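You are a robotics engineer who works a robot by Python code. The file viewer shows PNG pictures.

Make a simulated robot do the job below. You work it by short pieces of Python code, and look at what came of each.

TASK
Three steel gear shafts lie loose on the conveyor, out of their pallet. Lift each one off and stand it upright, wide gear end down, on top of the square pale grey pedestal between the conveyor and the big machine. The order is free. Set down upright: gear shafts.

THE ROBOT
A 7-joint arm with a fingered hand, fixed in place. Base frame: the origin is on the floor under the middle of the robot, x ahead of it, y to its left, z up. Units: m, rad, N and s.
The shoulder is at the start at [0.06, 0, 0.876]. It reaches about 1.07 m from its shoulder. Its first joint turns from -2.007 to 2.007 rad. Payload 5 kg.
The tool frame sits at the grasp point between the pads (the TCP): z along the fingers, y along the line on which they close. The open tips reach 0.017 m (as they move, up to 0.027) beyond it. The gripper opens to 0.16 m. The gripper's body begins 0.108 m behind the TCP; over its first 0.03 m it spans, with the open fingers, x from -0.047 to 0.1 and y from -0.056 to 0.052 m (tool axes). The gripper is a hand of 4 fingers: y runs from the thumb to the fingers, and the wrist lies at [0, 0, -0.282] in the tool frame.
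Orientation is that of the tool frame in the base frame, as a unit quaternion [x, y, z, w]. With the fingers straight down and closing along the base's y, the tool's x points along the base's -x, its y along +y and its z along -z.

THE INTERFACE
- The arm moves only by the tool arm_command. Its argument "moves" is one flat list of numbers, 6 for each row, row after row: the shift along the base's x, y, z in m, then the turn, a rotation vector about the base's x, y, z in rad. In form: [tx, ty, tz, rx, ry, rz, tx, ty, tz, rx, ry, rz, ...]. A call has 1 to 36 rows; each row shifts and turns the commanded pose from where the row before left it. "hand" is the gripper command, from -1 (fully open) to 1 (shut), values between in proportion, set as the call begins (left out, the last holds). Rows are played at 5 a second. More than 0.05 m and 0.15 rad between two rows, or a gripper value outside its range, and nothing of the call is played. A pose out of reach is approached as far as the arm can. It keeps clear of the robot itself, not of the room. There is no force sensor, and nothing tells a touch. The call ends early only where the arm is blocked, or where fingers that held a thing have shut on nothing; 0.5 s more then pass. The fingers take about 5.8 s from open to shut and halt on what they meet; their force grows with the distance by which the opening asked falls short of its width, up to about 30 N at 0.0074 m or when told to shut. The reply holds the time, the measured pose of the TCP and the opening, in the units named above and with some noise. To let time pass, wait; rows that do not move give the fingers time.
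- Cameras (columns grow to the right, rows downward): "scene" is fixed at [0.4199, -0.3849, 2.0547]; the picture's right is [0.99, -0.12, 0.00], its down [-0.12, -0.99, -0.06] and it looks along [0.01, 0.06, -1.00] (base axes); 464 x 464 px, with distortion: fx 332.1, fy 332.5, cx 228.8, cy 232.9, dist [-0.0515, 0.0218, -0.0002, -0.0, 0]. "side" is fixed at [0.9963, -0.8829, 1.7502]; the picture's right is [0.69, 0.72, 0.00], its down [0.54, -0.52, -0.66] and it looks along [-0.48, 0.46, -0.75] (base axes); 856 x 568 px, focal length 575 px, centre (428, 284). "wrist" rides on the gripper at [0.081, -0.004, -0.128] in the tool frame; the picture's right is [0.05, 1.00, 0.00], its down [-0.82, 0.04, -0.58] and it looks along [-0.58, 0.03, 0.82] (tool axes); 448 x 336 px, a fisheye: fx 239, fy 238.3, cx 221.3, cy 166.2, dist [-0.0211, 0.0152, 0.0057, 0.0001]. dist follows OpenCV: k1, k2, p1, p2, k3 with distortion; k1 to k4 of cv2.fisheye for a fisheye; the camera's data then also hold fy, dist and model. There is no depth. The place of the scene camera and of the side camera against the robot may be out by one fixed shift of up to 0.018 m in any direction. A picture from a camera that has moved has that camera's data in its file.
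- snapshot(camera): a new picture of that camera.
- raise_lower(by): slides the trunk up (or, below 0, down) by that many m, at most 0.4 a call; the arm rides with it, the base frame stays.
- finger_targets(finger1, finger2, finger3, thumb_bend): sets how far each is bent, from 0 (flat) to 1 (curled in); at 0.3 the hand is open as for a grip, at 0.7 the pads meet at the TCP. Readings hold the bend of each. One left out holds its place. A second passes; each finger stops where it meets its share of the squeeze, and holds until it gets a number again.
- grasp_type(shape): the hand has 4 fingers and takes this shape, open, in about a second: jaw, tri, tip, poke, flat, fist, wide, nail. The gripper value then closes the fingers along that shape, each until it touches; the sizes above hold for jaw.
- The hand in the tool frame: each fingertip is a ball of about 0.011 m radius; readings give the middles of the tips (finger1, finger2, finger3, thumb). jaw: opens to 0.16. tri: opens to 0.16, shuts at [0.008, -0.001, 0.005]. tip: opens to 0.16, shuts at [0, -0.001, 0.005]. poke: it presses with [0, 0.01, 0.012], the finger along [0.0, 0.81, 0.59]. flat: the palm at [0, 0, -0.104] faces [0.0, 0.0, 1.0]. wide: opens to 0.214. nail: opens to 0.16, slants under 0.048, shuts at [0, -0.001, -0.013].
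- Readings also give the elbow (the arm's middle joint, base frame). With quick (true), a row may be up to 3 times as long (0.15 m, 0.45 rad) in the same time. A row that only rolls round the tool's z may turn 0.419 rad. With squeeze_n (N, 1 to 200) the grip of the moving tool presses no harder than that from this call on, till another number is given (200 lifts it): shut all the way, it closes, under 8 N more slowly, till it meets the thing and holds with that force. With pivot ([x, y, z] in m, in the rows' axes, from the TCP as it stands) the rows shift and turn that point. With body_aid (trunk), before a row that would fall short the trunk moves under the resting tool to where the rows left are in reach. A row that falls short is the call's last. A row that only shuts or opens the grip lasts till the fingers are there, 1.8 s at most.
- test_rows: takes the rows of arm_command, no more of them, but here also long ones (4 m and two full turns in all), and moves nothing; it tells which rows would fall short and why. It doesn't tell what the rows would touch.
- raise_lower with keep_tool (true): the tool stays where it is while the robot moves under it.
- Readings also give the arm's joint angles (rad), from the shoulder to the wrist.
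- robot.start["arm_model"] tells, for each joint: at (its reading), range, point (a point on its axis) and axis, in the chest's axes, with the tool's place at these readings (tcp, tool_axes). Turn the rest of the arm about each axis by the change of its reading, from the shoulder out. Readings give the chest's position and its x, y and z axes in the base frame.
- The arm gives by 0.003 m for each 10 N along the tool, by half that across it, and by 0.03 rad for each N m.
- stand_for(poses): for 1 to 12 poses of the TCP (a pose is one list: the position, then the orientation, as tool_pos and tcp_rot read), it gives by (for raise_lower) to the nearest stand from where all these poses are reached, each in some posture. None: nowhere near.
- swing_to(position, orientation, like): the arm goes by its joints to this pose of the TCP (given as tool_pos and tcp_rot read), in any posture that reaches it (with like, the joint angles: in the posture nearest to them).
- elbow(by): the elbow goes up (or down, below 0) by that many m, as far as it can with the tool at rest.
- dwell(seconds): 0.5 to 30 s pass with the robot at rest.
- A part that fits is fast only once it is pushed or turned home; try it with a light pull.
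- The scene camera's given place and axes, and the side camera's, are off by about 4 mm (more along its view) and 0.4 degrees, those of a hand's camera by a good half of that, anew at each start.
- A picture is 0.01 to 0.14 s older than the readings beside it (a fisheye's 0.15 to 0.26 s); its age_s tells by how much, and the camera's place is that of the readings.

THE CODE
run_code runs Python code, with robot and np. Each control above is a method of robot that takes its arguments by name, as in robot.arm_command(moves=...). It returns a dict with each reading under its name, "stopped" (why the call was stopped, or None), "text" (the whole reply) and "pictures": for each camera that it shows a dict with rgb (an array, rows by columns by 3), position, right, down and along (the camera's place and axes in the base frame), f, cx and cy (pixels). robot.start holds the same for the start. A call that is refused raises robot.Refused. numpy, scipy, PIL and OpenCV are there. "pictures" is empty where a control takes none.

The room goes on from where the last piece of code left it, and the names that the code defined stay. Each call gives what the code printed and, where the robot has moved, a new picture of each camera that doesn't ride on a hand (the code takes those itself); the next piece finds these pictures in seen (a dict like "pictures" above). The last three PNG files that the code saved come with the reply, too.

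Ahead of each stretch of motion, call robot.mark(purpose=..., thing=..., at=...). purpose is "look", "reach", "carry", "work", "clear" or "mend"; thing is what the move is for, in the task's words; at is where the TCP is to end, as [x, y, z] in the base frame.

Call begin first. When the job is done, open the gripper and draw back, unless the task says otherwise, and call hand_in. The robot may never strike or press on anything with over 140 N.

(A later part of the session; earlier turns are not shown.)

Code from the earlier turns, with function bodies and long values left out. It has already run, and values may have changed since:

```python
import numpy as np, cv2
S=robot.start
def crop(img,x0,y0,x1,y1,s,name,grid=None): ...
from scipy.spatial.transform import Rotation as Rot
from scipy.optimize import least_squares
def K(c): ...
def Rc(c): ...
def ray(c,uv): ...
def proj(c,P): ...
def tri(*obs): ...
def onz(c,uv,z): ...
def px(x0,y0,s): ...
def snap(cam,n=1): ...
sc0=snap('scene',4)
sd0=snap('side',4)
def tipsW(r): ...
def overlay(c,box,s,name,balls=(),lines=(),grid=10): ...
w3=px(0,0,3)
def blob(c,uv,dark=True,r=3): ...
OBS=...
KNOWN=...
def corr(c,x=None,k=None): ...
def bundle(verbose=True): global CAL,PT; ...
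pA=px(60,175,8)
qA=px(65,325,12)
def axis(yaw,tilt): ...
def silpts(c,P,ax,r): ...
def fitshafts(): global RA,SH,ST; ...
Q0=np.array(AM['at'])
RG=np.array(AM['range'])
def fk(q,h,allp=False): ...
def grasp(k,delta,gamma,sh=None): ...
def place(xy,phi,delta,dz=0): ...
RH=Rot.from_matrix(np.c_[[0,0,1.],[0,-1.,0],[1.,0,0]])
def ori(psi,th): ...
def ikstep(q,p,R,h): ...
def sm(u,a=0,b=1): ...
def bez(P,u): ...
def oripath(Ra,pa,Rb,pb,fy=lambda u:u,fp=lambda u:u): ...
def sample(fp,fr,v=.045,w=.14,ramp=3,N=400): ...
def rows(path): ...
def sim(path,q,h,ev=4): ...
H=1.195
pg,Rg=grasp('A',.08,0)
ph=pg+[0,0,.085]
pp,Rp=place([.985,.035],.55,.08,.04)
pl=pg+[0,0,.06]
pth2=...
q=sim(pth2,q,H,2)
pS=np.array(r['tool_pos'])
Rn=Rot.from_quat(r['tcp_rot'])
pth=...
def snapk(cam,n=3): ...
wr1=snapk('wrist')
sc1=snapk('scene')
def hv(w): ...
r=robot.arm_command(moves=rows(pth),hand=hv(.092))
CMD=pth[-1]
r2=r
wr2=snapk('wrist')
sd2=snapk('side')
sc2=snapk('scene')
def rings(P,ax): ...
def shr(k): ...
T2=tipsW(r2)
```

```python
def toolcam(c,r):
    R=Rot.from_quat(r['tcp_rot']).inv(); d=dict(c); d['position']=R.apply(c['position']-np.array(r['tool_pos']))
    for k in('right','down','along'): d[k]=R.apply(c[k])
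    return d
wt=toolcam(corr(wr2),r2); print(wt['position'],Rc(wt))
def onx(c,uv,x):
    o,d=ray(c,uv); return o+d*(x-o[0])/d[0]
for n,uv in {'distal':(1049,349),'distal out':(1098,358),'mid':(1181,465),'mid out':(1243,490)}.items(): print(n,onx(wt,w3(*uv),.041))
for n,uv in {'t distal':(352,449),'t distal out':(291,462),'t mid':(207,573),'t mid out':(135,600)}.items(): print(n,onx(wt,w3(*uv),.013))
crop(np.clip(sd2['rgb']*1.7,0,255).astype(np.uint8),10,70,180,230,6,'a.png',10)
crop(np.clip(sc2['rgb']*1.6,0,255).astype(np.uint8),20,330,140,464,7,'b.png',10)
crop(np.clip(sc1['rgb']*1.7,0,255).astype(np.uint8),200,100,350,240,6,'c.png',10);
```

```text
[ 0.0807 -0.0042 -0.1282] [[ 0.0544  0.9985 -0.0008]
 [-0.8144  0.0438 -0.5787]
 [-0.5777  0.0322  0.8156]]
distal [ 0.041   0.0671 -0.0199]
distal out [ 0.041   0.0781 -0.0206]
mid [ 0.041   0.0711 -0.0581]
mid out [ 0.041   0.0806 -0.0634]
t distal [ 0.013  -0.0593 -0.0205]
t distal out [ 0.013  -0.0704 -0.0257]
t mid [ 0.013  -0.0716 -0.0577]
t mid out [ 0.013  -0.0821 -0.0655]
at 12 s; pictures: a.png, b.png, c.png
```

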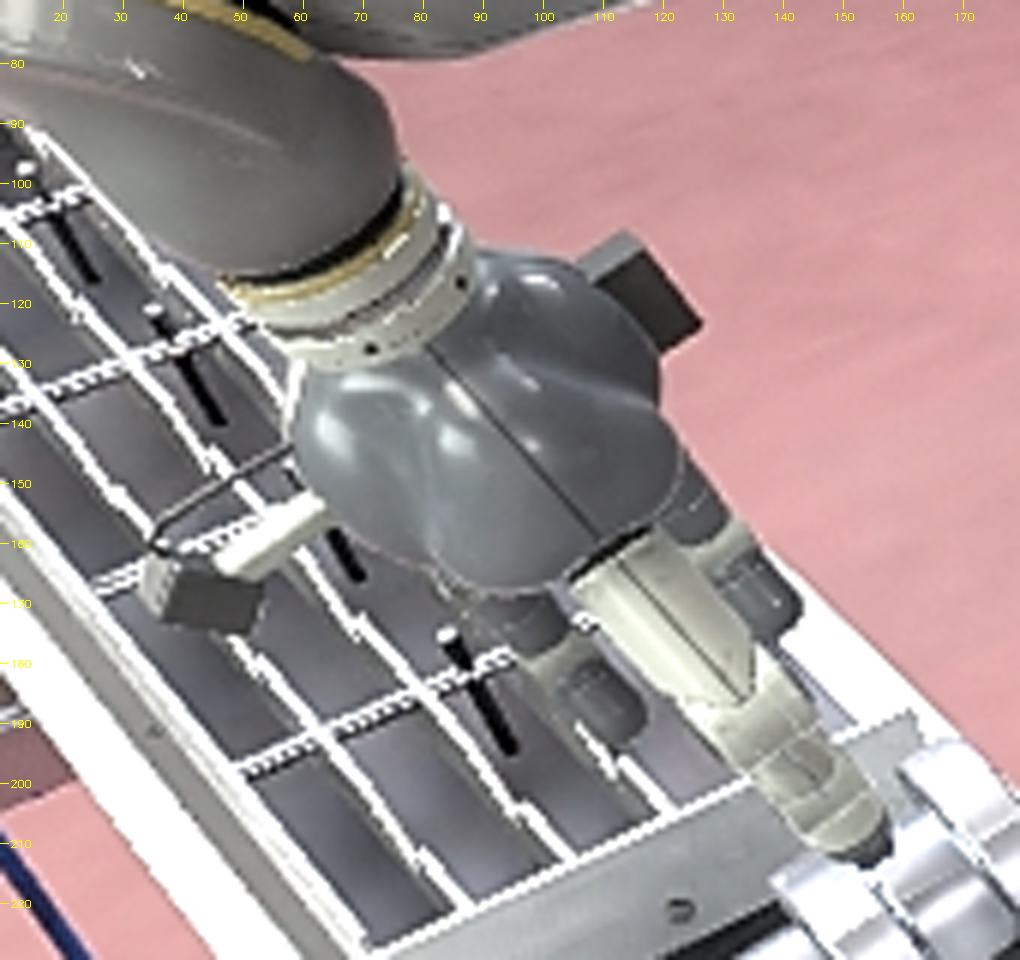

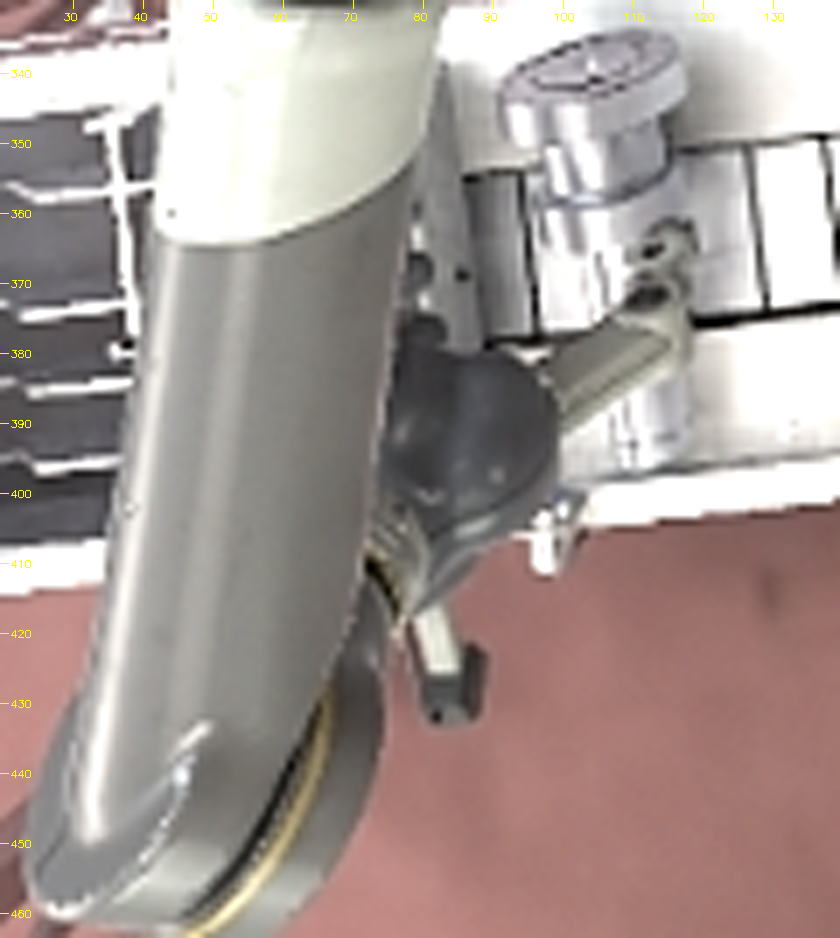

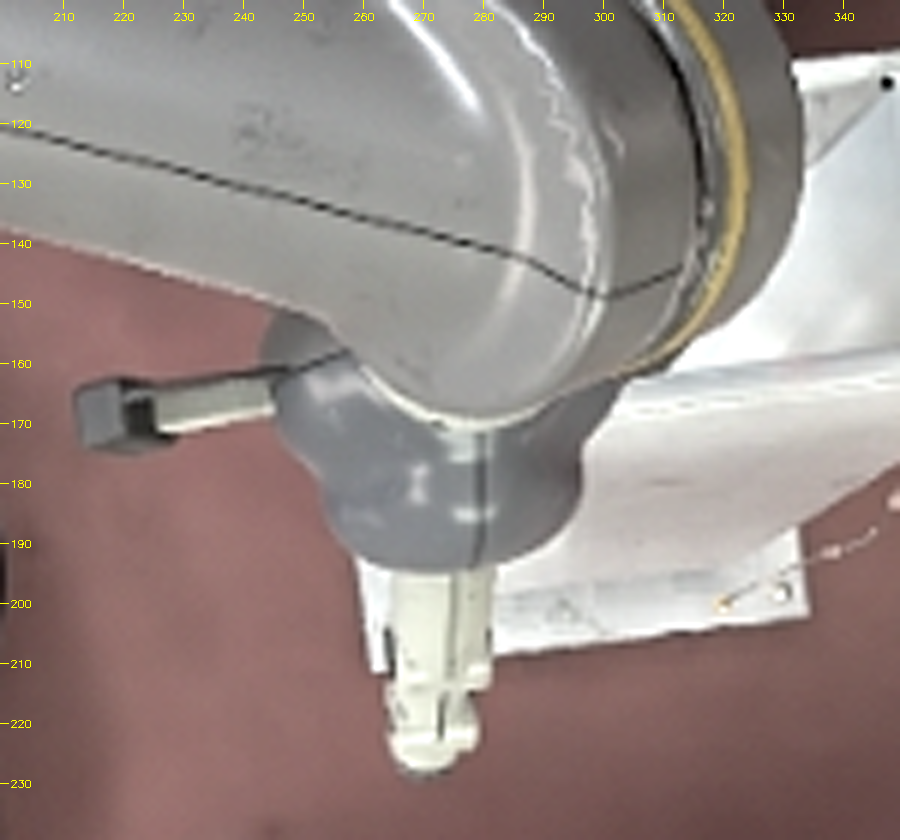

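```python
f6=px(10,70,6); t0=toolcam(corr(sd0),S); t2=toolcam(corr(sd2),r2)
im=np.clip(sd0['rgb']*2.2,0,255).astype(np.uint8); tt=dict(t0); tt['rgb']=im
L=[]
for uv in[(643,248),(703,323),(628,230)]:
    o,d=ray(t2,f6(*uv)); ys=np.linspace(-.03,.06,10); P=np.array([o+d*(y-o[1])/d[1] for y in ys]); L.append(P); print(P[[0,3,6,9]])
overlay(tt,(490,120,560,200),12,'a.png',[(p,.0005) for P in L for p in P],[],10)
crop(wr2['rgb'],150,0,330,180,6,'b.png',10);
```

```text
[[-0.0645 -0.03   -0.1665]
 [-0.0672  0.     -0.1494]
 [-0.0698  0.03   -0.1322]
 [-0.0725  0.06   -0.115 ]]
[[-0.0649 -0.03   -0.1386]
 [-0.0676  0.     -0.1206]
 [-0.0702  0.03   -0.1026]
 [-0.0729  0.06   -0.0845]]
[[-0.0643 -0.03   -0.1731]
 [-0.0669  0.     -0.1562]
 [-0.0696  0.03   -0.1392]
 [-0.0722  0.06   -0.1222]]
at 12 s; pictures: a.png, b.png
```

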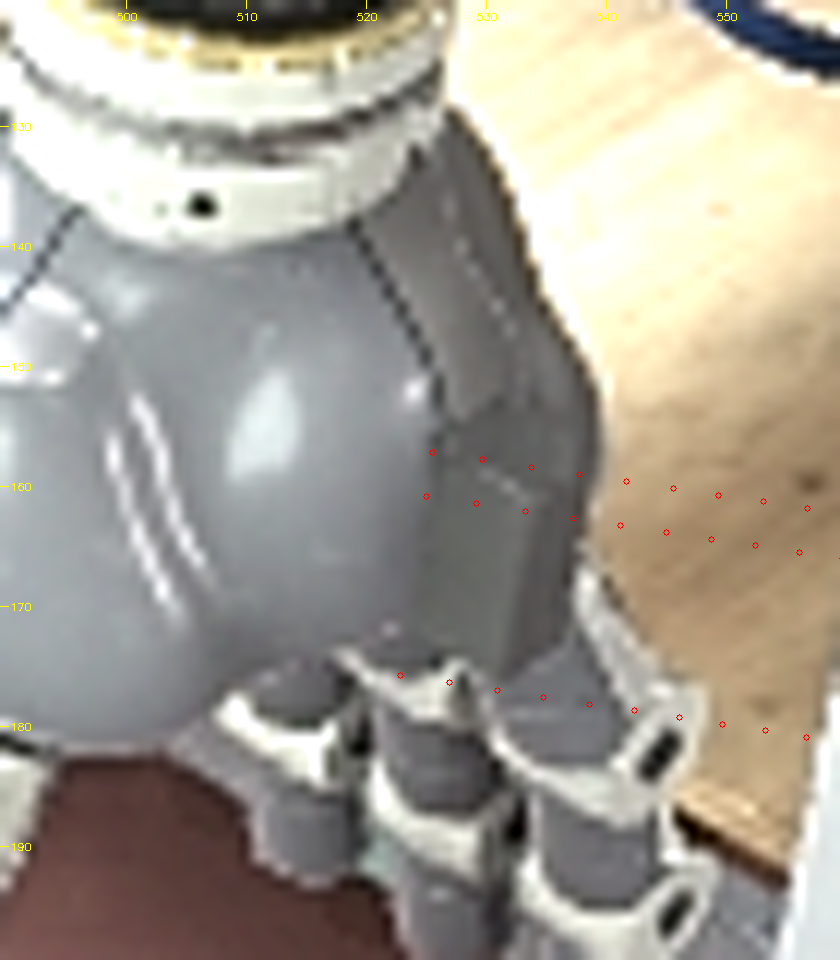

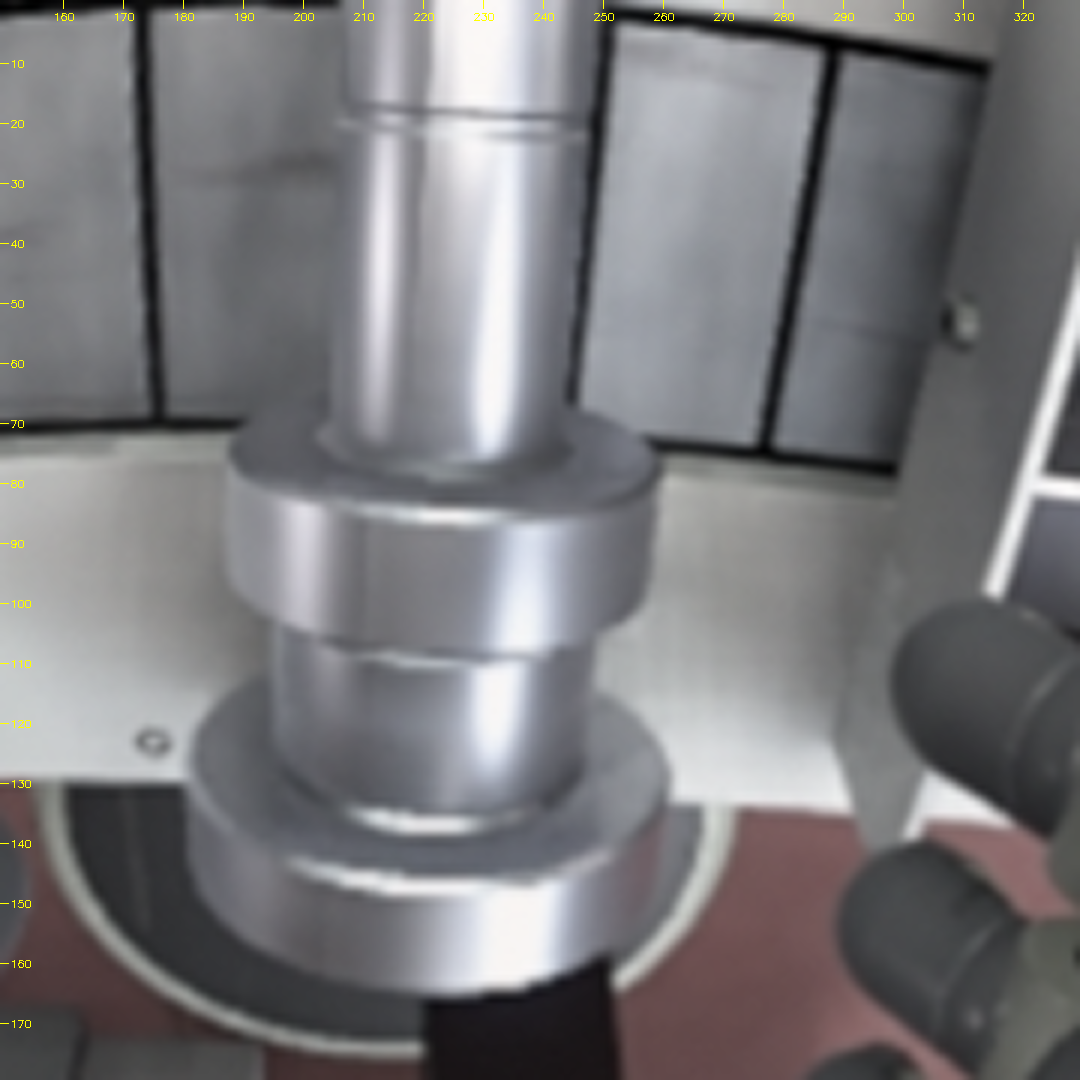

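```python
g6=px(150,0,6); h5=px(180,40,5)
OBS['screw3'].append((wr2,g6(153,742),.5))
OBS['wallhole']=[(sc0,qA(252,533),.5),(sd0,pA(507,374),.5),(wr2,g6(962,322),1.)]
for k,uv in{'hNL':(441,417),'hNR':(397,660),'hFR':(612,668)}.items(): OBS[k].append((wr1,blob(wr1,h5(*uv)),.5))
OBS['plNL'].append((wr1,h5(266,80),.6)); OBS['plFL'].append((wr1,h5(540,106),.6)); OBS['plNR'].append((wr1,h5(243,414),.6))
KNOWN+= [(T2[0],sd2,f6(620,718),.8),(T2[2],sd2,f6(775,610),.8)]
bundle(False); print(CAL.reshape(-1,3)); print({k:PT[k] for k in('hNL','hNR','hFR','cFL','cFR','cNR','screw1','screw2','screw3','wallhole')})
fitshafts()
# rim points of rings in a wrist picture -> refine one shaft
def ringfit(c,pts,P0,ax0,prior=None,sp=.002,sa=.02):
    e1=np.cross(ax0,[.3,.4,.2]); e1/=np.linalg.norm(e1); e2=np.cross(ax0,e1); t=np.linspace(0,2*np.pi,361)[:,None]
    def un(x):
        a=ax0+x[3]*e1+x[4]*e2; return P0+x[:3],a/np.linalg.norm(a)
    def res(x):
        P,a=un(x); u1=e1-a*(a@e1); u1/=np.linalg.norm(u1); u2=np.cross(a,u1); r=[]
        for cc,s,rad,uvs in pts:
            U=proj(cc,P+a*s+rad*(np.cos(t)*u1+np.sin(t)*u2))
            for uv in uvs:
                i=np.argmin(np.linalg.norm(U[:-1]-uv,axis=1)); d=U[i+1]-U[i]; e=np.array(uv)-U[i]; r.append((d[0]*e[1]-d[1]*e[0])/np.linalg.norm(d)/.7)
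        return np.r_[r,x[:3]/sp,x[3:]/sa]
    o=least_squares(res,np.zeros(5),x_scale=.003,diff_step=None); return (*un(o.x),np.round(o.fun,1))
cw=corr(wr2)
pts=[(cw,ST[3],RA[1],[g6(228,455),g6(300,498),g6(440,516),g6(600,500),g6(662,465)]),(cw,ST[2],RA[1],[g6(270,620),g6(440,660),g6(600,630)]),(cw,ST[1],RA[0],[g6(188,760),g6(340,873),g6(500,881),g6(672,780)]),(cw,0,RA[0],[g6(235,925),g6(430,996),g6(600,955)]),(cw,ST[4],RA[2],[g6(337,112),g6(589,124)])]
print(ringfit(cw,pts,SH['A'][:3],axis(*SH['A'][3:5])),axis(*SH['A'][3:5]))
overlay(cw,(0,0,448,200),3,'a.png',[(t,.011) for t in T2],shr('A')+shr('B'),20)
for uv in[(995,592),(1040,430),(1078,280)]: print('wall top',onz(cw,g6(*uv),.968))
print('wall foot',onz(cw,g6(834,742),.923))
```

```text
[[ 0.0084 -0.0019  0.008 ]
 [ 0.0004 -0.0001  0.0005]
 [ 0.0058 -0.0007 -0.0029]
 [ 0.0001 -0.0002 -0.0043]
 [-0.0049 -0.0007  0.0027]
 [-0.0005 -0.0007 -0.0001]
 [ 0.0018 -0.0011 -0.0003]]
{'hNL': array([ 0.7589, -0.0844,  0.8042]), 'hNR': array([ 0.9582, -0.0845,  0.8041]), 'hFR': array([0.9581, 0.0871, 0.8041]), 'cFL': array([0.7244, 0.1096, 0.8028]), 'cFR': array([1.0515, 0.107 , 0.8048]), 'cNR': array([ 1.0526, -0.1034,  0.8014]), 'screw1': array([ 0.0417, -0.8167,  0.9211]), 'screw2': array([ 0.4429, -0.8169,  0.9221]), 'screw3': array([ 0.0401, -0.6092,  0.92  ]), 'wallhole': array([-0.1006, -0.7207,  0.9365])}
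{'A': array([-0.0156, -0.6219,  0.9641, -0.0085,  0.1448]), 'B': array([ 0.278 , -0.6216,  0.9637, -0.0057,  0.1433]), 'C': array([ 0.4249, -0.6216,  0.9627, -0.0141,  0.152 ])} [0.     0.0205 0.0545 0.0776 0.1286 0.1787 0.1921 0.0247] [0.0418 0.0334 0.0175 0.0173 0.0267] 0.5056093695488236
(array([-0.0175, -0.6209,  0.9621]), array([ 0.0047, -0.992 , -0.1262]), array([ 1. ,  1.8,  1.1,  0. ,  0.3, -0.6, -0.5, -1.9,  0.2, -1. , -1.2,
        0.4, -0.7,  0.8,  0.7,  0.1,  1.1, -1. ,  0.5, -1. ,  0.5, -1. ])) [-0.0084 -0.9895 -0.1443]
wall top [-0.105  -0.6868  0.968 ]
wall top [-0.1043 -0.7163  0.968 ]
wall top [-0.1037 -0.7411  0.968 ]
wall foot [-0.1023 -0.6199  0.923 ]
at 12 s; pictures: a.png
```

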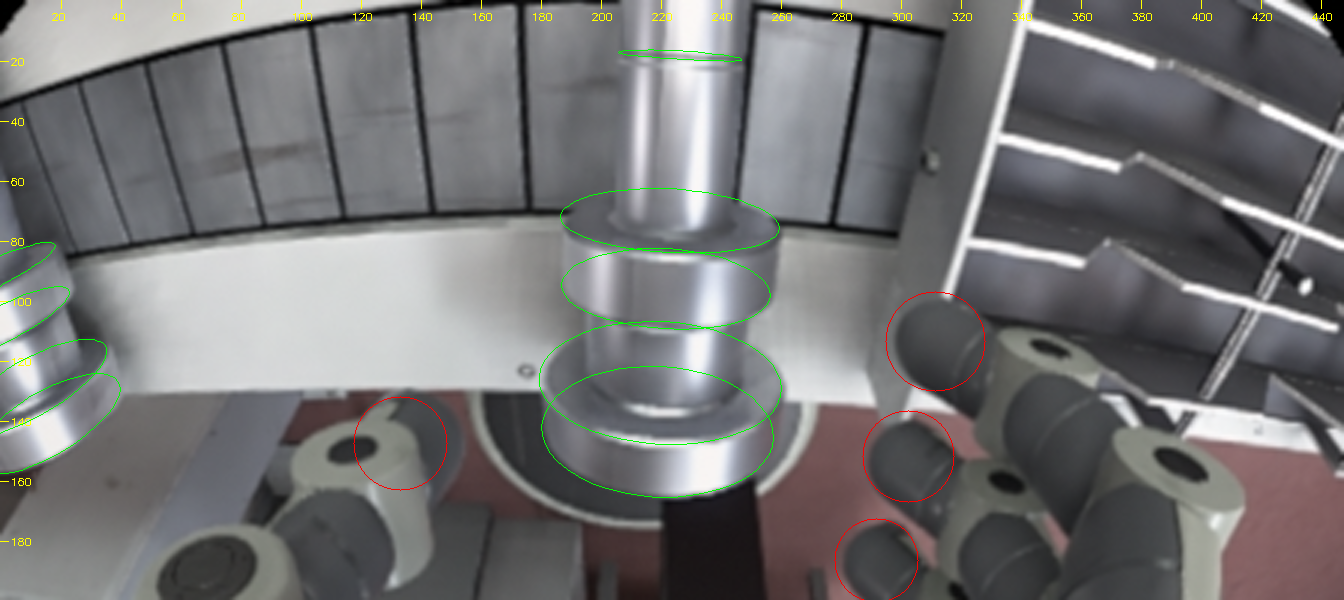

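```python
DZ=.001
SH['A']=np.array([-.017,-.6213,.963,-.002,.14])
pg,Rg=grasp('A',.085,0); pg=pg+[.001,0,0]; print(pg)
def line(a,b,v=.025,w=.1,ramp=2):
    dv=(b[1]*a[1].inv()).as_rotvec()
    return sample(lambda u:a[0]+(b[0]-a[0])*u,lambda u:Rot.from_rotvec(dv*u)*a[1],v,w,ramp,N=20)
def go(path,**kw):
    global CMD,r
    r=robot.arm_command(moves=rows(path),**kw); CMD=path[-1]
    print(r['stopped'],'t',r['time'],'pos',r['tool_pos'],'err',np.array(r['tool_pos'])-CMD[0],'rot err',(Rot.from_quat(r['tcp_rot'])*CMD[1].inv()).as_rotvec(),'w',r['grip_width'],r['bend'],r['fingertips'],r['joint angles'])
    return r
robot.mark(purpose='reach',thing='left gear shaft',at=pg.tolist())
go(line(CMD,(pg,Rg),v=.022))
if r['stopped'] is None and np.linalg.norm(np.array(r['tool_pos'])-pg)<.003:
    w_=snapk('wrist',1); overlay(corr(w_),(0,0,448,336),2,'a.png',[(t,.011) for t in tipsW(r)],shr('A'),40)
    go([CMD]*2,hand=1); print(r['text'])
wr3=snapk('wrist'); r3=r; sd3=snapk('side')
overlay(corr(wr3),(0,0,448,336),3,'b.png',[(t,.011) for t in tipsW(r)],shr('A'),20)
overlay(corr(sd3),(50,110,230,280),5,'c.png');
```

```text
[-0.0171 -0.6879  0.9546]
None t 13.6 pos [-0.0172, -0.687, 0.954] err [-0.0001  0.0009 -0.0006] rot err [ 0.0062 -0.0039 -0.0013] w 0.0919 [0.47, 0.47, 0.47, 0.47] [[0.0298, 0.0555, 0.0059], [0.0003, 0.0563, 0.0067], [-0.0302, 0.0554, 0.0057], [-0.0006, -0.0594, 0.0041]] [1.447, 1.23, -0.675, 0.735, -0.01, 1.869, 0.663]
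None t 17.3 pos [-0.0173, -0.6868, 0.9535] err [-0.0002  0.0011 -0.0011] rot err [ 0.0076 -0.0025 -0.0011] w 0.0543 [0.64, 0.55, 0.59, 0.54] [[0.0299, 0.0234, 0.0066], [-0.0008, 0.041, 0.006], [-0.0298, 0.0339, 0.0065], [0.0001, -0.0436, 0.0041]] [1.445, 1.23, -0.677, 0.738, -0.009, 1.868, 0.665]
time: 17.3
tool_pos: [-0.0173, -0.6868, 0.9535]
tcp_rot: [-0.701, 0.703, 0.081, 0.083]
grip_width: 0.0543
shape: jaw
bend: [0.64, 0.55, 0.59, 0.54]
fingertips: [[0.0299, 0.0234, 0.0066], [-0.0008, 0.041, 0.006], [-0.0298, 0.0339, 0.0065], [0.0001, -0.0436, 0.0041]]
joint angles: [1.445, 1.23, -0.677, 0.738, -0.009, 1.868, 0.665]
elbow: [0.0828, -0.3775, 1.2949]
joints allow a turn about the tool's z of: [3.142, -4.014]
trunk travel left (down, up): [-0.805, 0.185]
chest position: [-0.0004, 0.0006, 1.1945]
chest axes: [[1.0, 0.0, 0.0], [0.0, 1.0, 0.0004], [0.0, -0.0004, 1.0]]
at 17 s; pictures: scene, side, a.png, b.png, c.png
```

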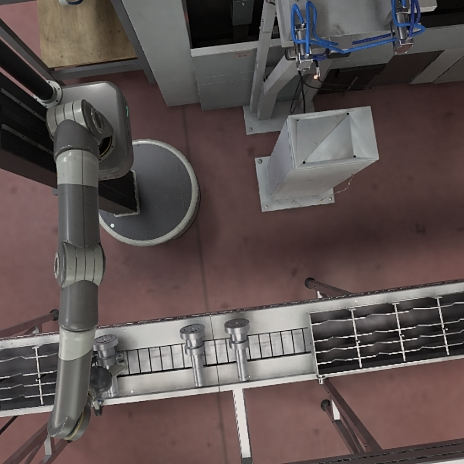

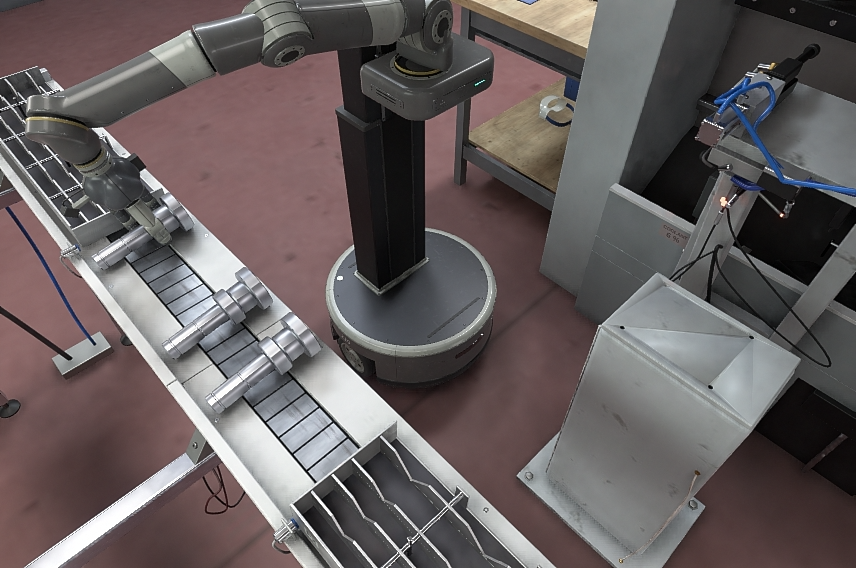

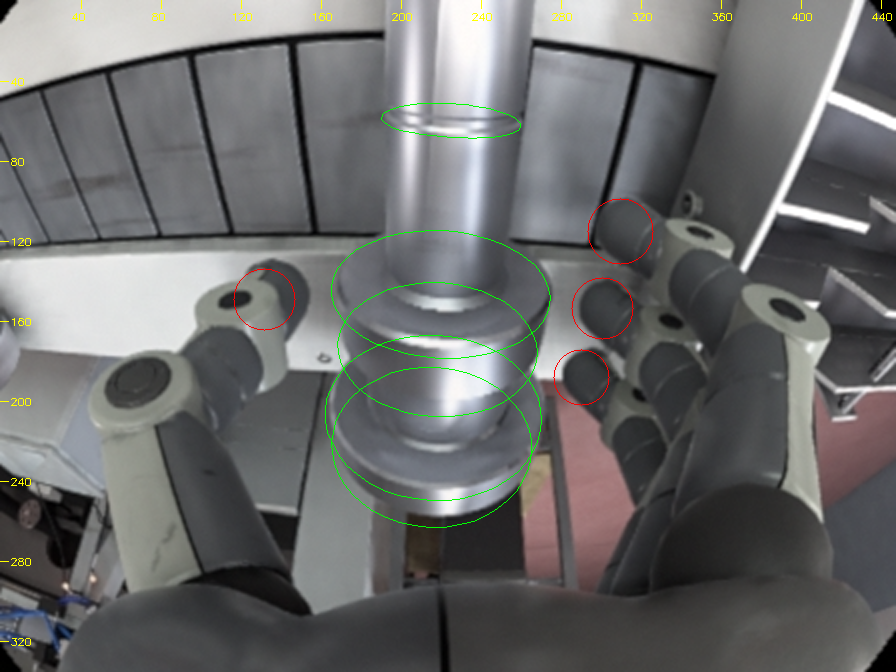

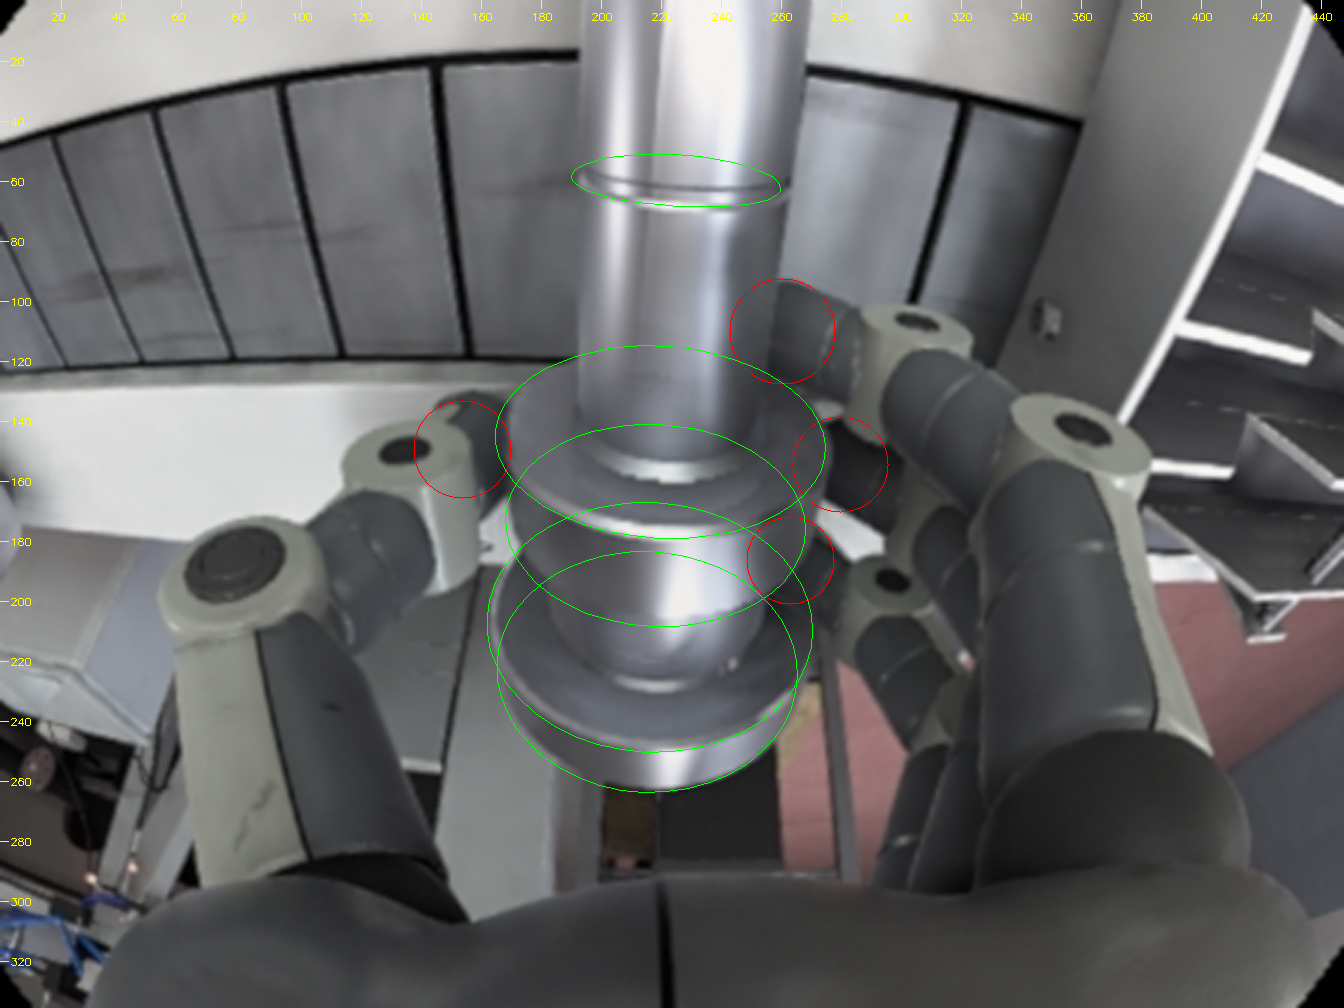

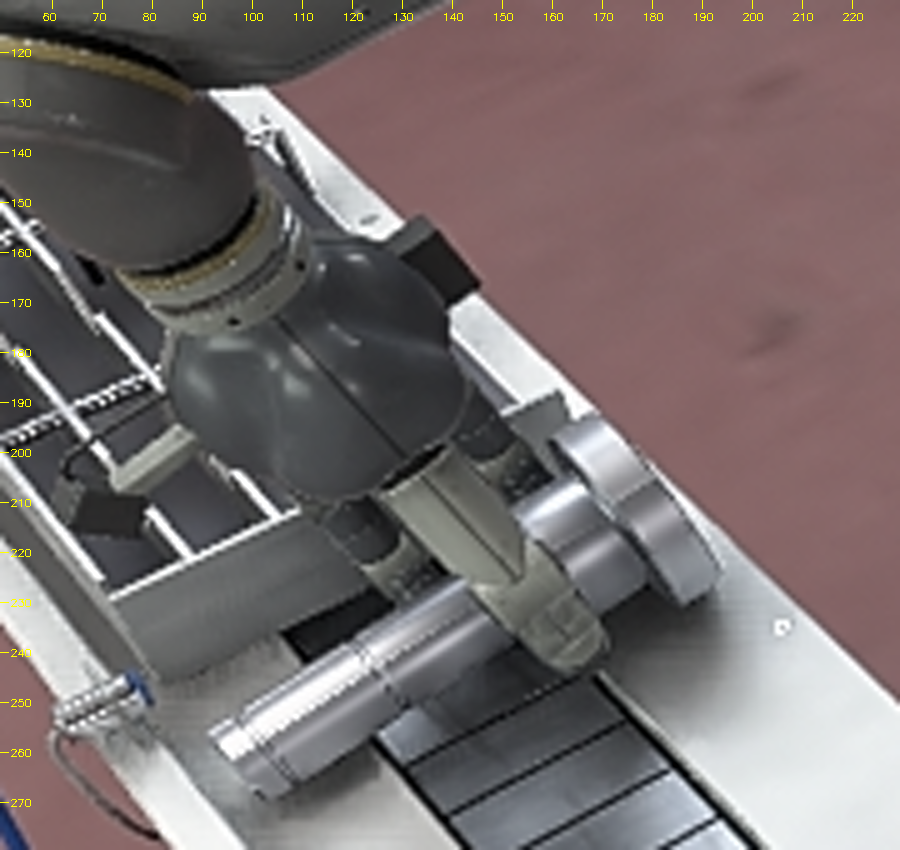

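```python
P1=[.985,.03]
pp,Rp=place(P1,.55,.09)
robot.mark(purpose='carry',thing='left gear shaft',at=pp.tolist())
go(line(CMD,(pg+[0,.006,.07],Rg),v=.014,ramp=3))
wr4=snapk('wrist'); r4=r; sd4=snapk('side')
tA=toolcam(corr(wr3),r3); Ri=Rot.from_quat(r3['tcp_rot']).inv()
HP,HA=Ri.apply(SH['A'][:3]-r3['tool_pos']),Ri.apply(axis(*SH['A'][3:5])); print(HP,HA)
overlay(toolcam(corr(wr4),r4),(0,0,448,336),3,'b.png',[(np.array(t),.011) for t in r['fingertips']],rings(HP,HA),20)
overlay(toolcam(corr(sd4),r4),(30,90,210,270),5,'c.png',[],rings(HP,HA));
```

```text
stopped in row 7: the held thing left the tool; the commanded pose is now the measured one t 19.1 pos [-0.0188, -0.6832, 1.0109] err [-0.0017 -0.0013 -0.0137] rot err [ 0.0018 -0.0027  0.0003] w 0.0115 [0.74, 0.69, 0.71, 0.67] [[0.0299, 0.0, 0.0027], [0.0, 0.0156, 0.0038], [-0.0293, 0.0078, 0.0036], [0.0, -0.0117, -0.0004]] [1.44, 1.154, -0.691, 0.737, -0.082, 1.972, 0.611]
[-0.0659 -0.0001  0.0059] [ 0.9957 -0.0008 -0.0924]
at 19 s; pictures: scene, side, b.png, c.png
```

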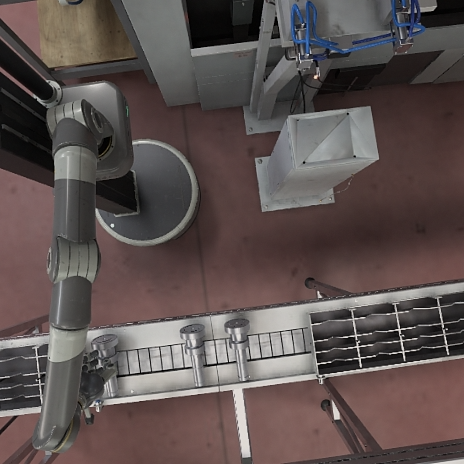

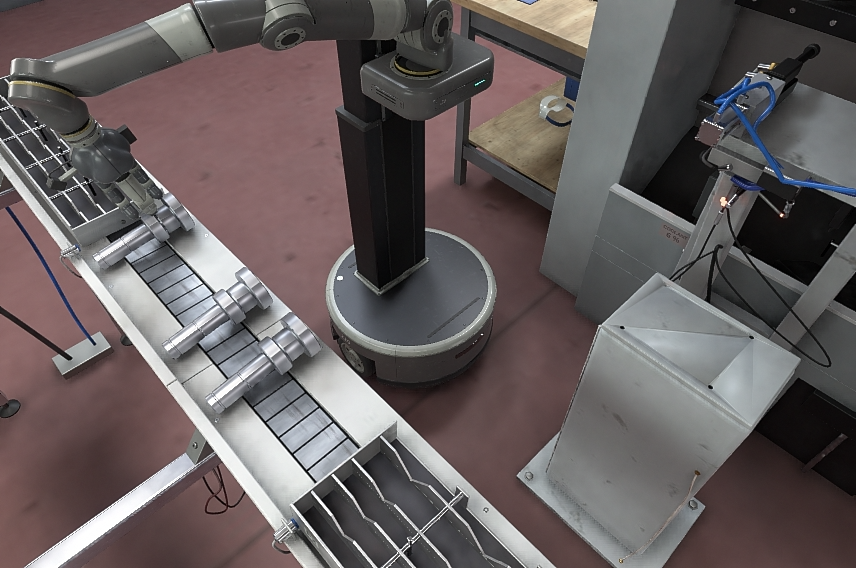

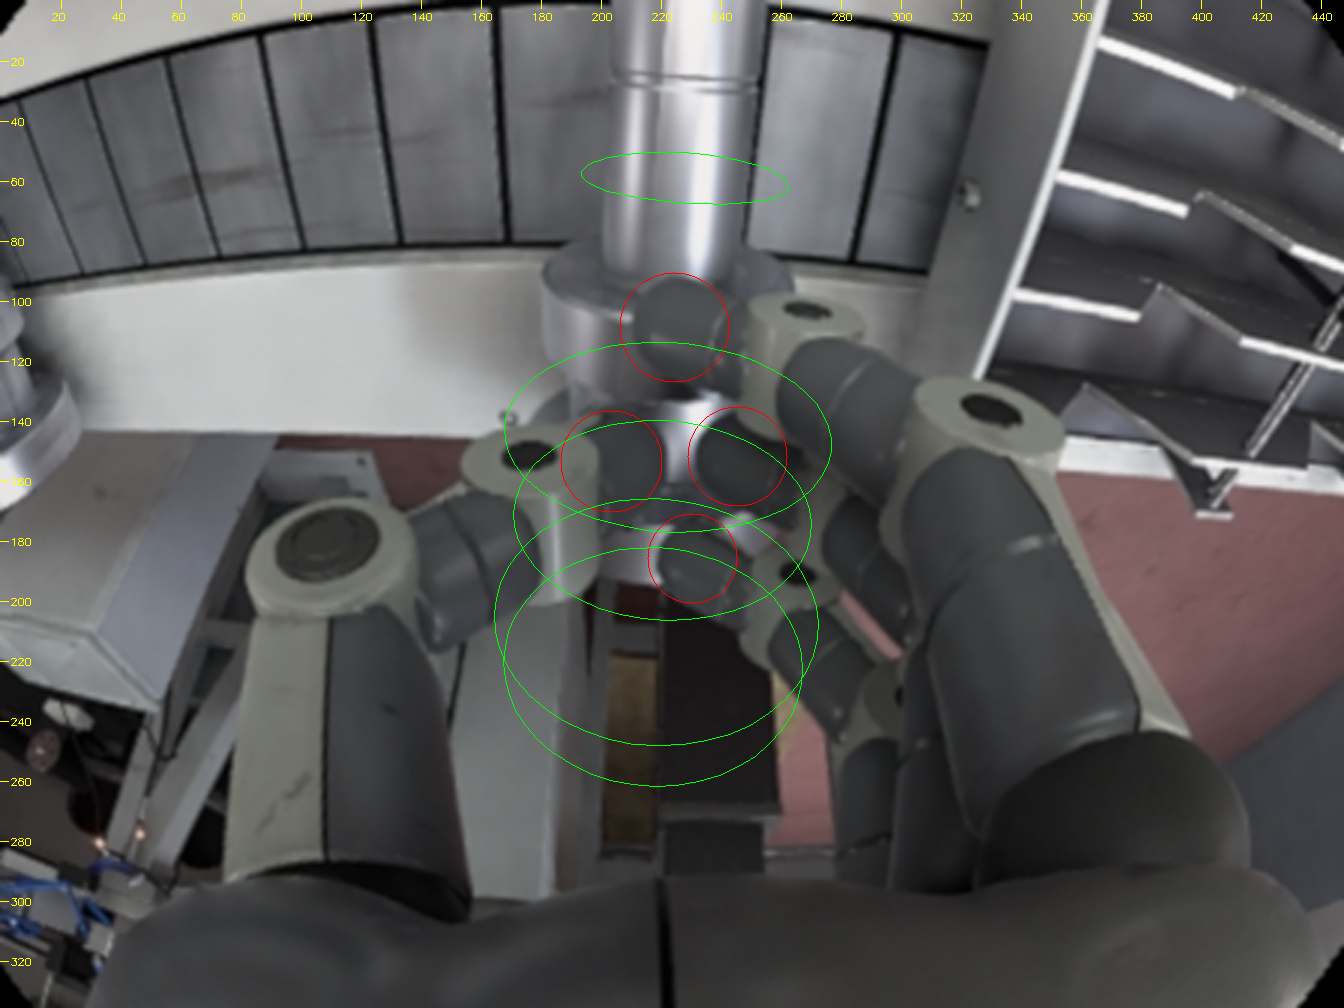

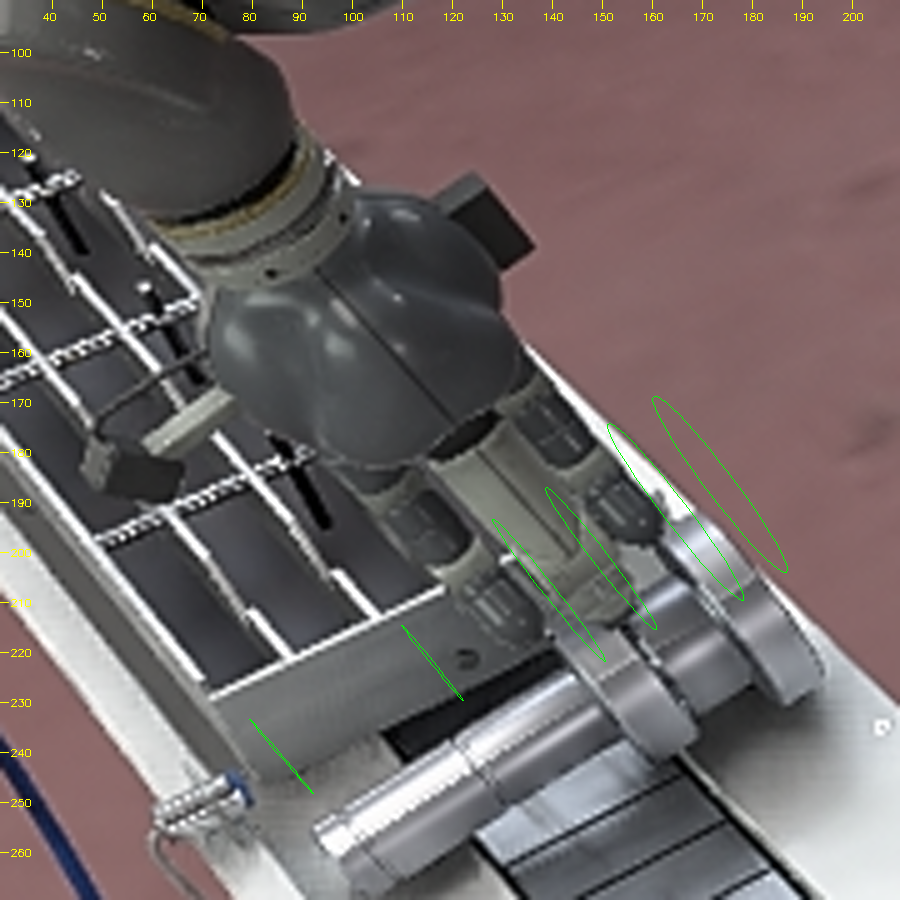

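```python
CMD=(np.array(r['tool_pos']),Rot.from_quat(r['tcp_rot']))
c2,c3,c4_=corr(wr2),corr(wr3),corr(wr4)
for n,(u2,u3,u4) in {'slat far1':((520,3),(436,60),(497,2)),'slat near1':((529,213),(468,358),(508,243)),'slat near2':((434,214),(344,357),(401,246)),'slat far2':((412,11),(281,83),(375,15)),'slat near3':((346,220),(236,359),(304,254)),'slat far3':((311,26),(152,108),(265,34)),'screw':((526,371),(487,546),(507,417))}.items():
    print(n,tri((c2,w3(*u2)),(c3,w3(*u3)),(c4_,w3(*u4))))
for n,uv,x in[('f1 distal',(917,320),.041),('f1 mid',(1082,430),.041),('f3 distal',(892,580),-.019),('th distal',(405,450),.013),('th mid',(235,562),.013),('free f1 distal',(808,310),.041),('free f1 mid',(992,410),.041),('free th distal',(530,455),.013),('free th mid',(328,545),.013)]: print(n,onx(wt,w3(*uv),x))
crop(wr3['rgb'],120,40,330,275,5,'a.png',10)
overlay(c4_,(120,0,330,210),5,'b.png',[],shr('A'))
print(robot.snapshot(camera='wrist')['text'])
```

```text
slat far1 (array([ 0.0373, -0.7588,  0.8964]), [array([ 0.7, -1.1]), array([ 0.3, -0.1]), array([-1.1,  1.3])])
slat near1 (array([ 0.0366, -0.6761,  0.903 ]), [array([ 0.5, -0.8]), array([ 0.1, -0.4]), array([-0.6,  1.2])])
slat near2 (array([ 0.0754, -0.6761,  0.9025]), [array([ 0.3, -0.5]), array([-0. , -0.3]), array([-0.3,  0.8])])
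slat far2 (array([ 0.0736, -0.7596,  0.904 ]), [array([ 1. , -0.7]), array([ 0.4, -0.3]), array([-1.4,  1.1])])
slat near3 (array([ 0.1152, -0.6751,  0.9013]), [array([-0. , -0.3]), array([ 0.2, -0. ]), array([-0.1,  0.3])])
slat far3 (array([ 0.112 , -0.7596,  0.9049]), [array([ 1.1, -0.9]), array([0.8, 0.1]), array([-1.8,  0.9])])
screw (array([ 0.0402, -0.6055,  0.9144]), [array([ 1. , -0.5]), array([-1.7, -0.7]), array([0.3, 1.1])])
f1 distal [ 0.041   0.0423 -0.014 ]
f1 mid [ 0.041   0.0566 -0.0507]
f3 distal [-0.019   0.0515 -0.0143]
th distal [ 0.013  -0.0485 -0.0203]
th mid [ 0.013  -0.0677 -0.0545]
free f1 distal [ 0.041   0.0222 -0.0148]
free f1 mid [ 0.041   0.0428 -0.0474]
free th distal [ 0.013  -0.0246 -0.0206]
free th mid [ 0.013  -0.0529 -0.0487]
taken
at 19 s; pictures: a.png, b.png
```

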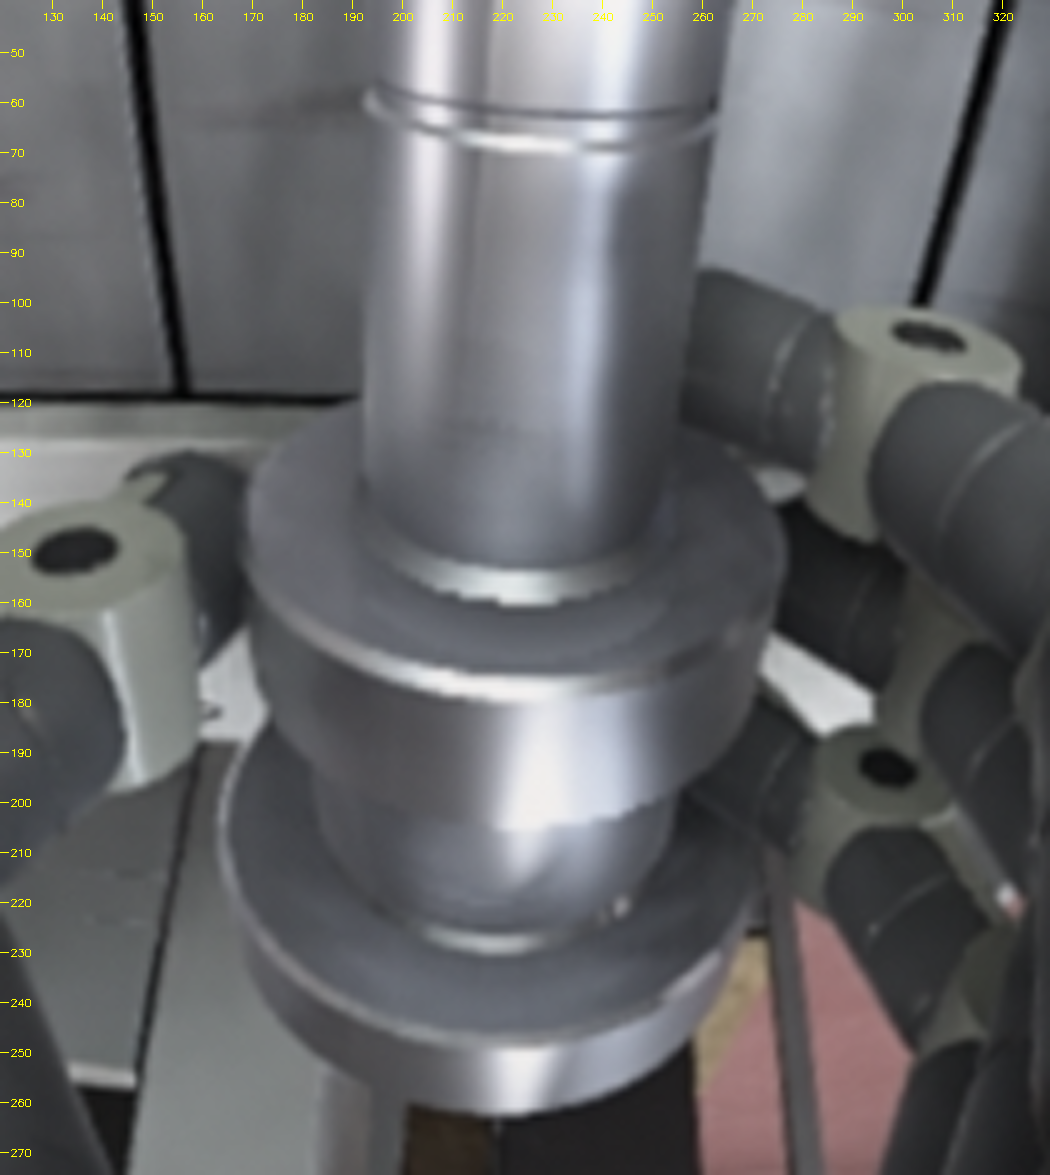

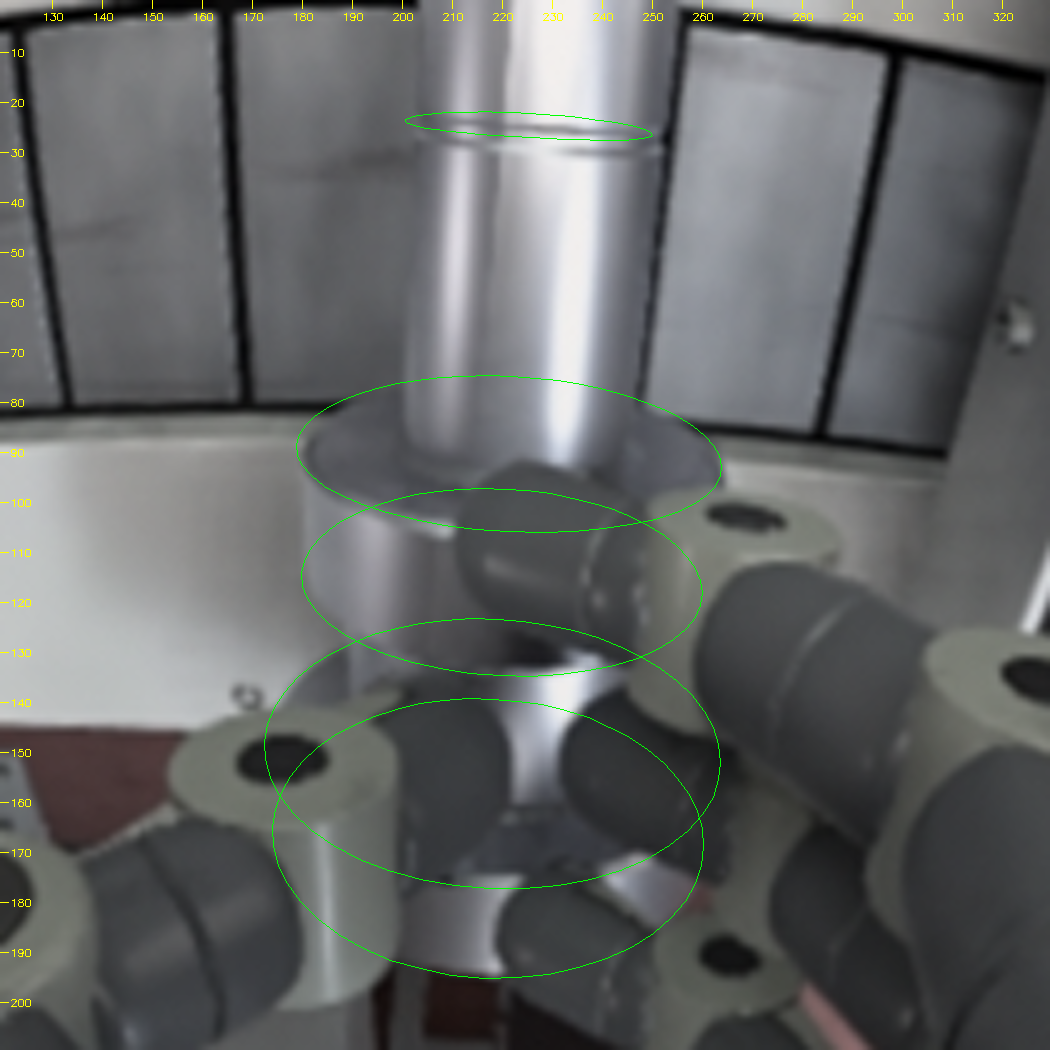

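```python
cd=corr(sd0); cs=corr(sc0)
for uv in[(847,562),(920,633),(995,710),(1072,787),(570,712),(637,787)]: print(uv,onz(cd,pA(*uv),.903),onz(cd,pA(*uv),.92))
print(tri((c2,w3(529,213)),(c3,w3(468,358)),(cd,pA(920,633))))
print(tri((c2,w3(434,214)),(c3,w3(344,357)),(cd,pA(995,710))))
print(tri((c2,w3(346,220)),(c3,w3(236,359)),(cd,pA(1072,787))))
k5=px(120,40,5)
print('plate edge',onz(c3,k5(60,440),.92),onz(c3,k5(60,405),.92),onz(c2,g6(50,458),.92),onz(c2,g6(50,435),.92))
Ls=[np.array([[x,y,z] for x in np.linspace(-.1,.24,8)]) for y,z in[(-.676,.903),(-.676,.92),(-.76,.903),(-.76,.92)]]
overlay(cd,(95,215,225,335),8,'a.png',[],Ls)
crop(sd0['rgb'],95,215,225,335,8,'b.png',10);
crop(sd0['rgb'],270,400,410,520,7,'c.png',10);
```

```text
(847, 562) [-0.0115 -0.6813  0.903 ] [ 0.0086 -0.6854  0.92  ]
(920, 633) [ 0.0264 -0.6801  0.903 ] [ 0.0458 -0.6842  0.92  ]
(995, 710) [ 0.0656 -0.6795  0.903 ] [ 0.0842 -0.6836  0.92  ]
(1072, 787) [ 0.1039 -0.6786  0.903 ] [ 0.1218 -0.6827  0.92  ]
(570, 712) [-0.0094 -0.759   0.903 ] [ 0.0107 -0.7616  0.92  ]
(637, 787) [ 0.0277 -0.7584  0.903 ] [ 0.047 -0.761  0.92 ]
(array([ 0.0349, -0.6808,  0.9108]), [array([ 0.5, -1.6]), array([-0.8,  0.9]), array([ 0.5, -0.4])])
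(array([ 0.0724, -0.6802,  0.9094]), [array([ 0.6, -1.2]), array([-0.8,  0.7]), array([ 0.4, -0.2])])
(array([ 0.1103, -0.6797,  0.9089]), [array([ 0.6, -1. ]), array([-0.6,  1.1]), array([ 0.3, -0. ])])
plate edge [ 0.0523 -0.68    0.92  ] [ 0.0508 -0.6871  0.92  ] [ 0.0546 -0.6768  0.92  ] [ 0.0541 -0.6817  0.92  ]
at 19 s; pictures: a.png, b.png, c.png
```

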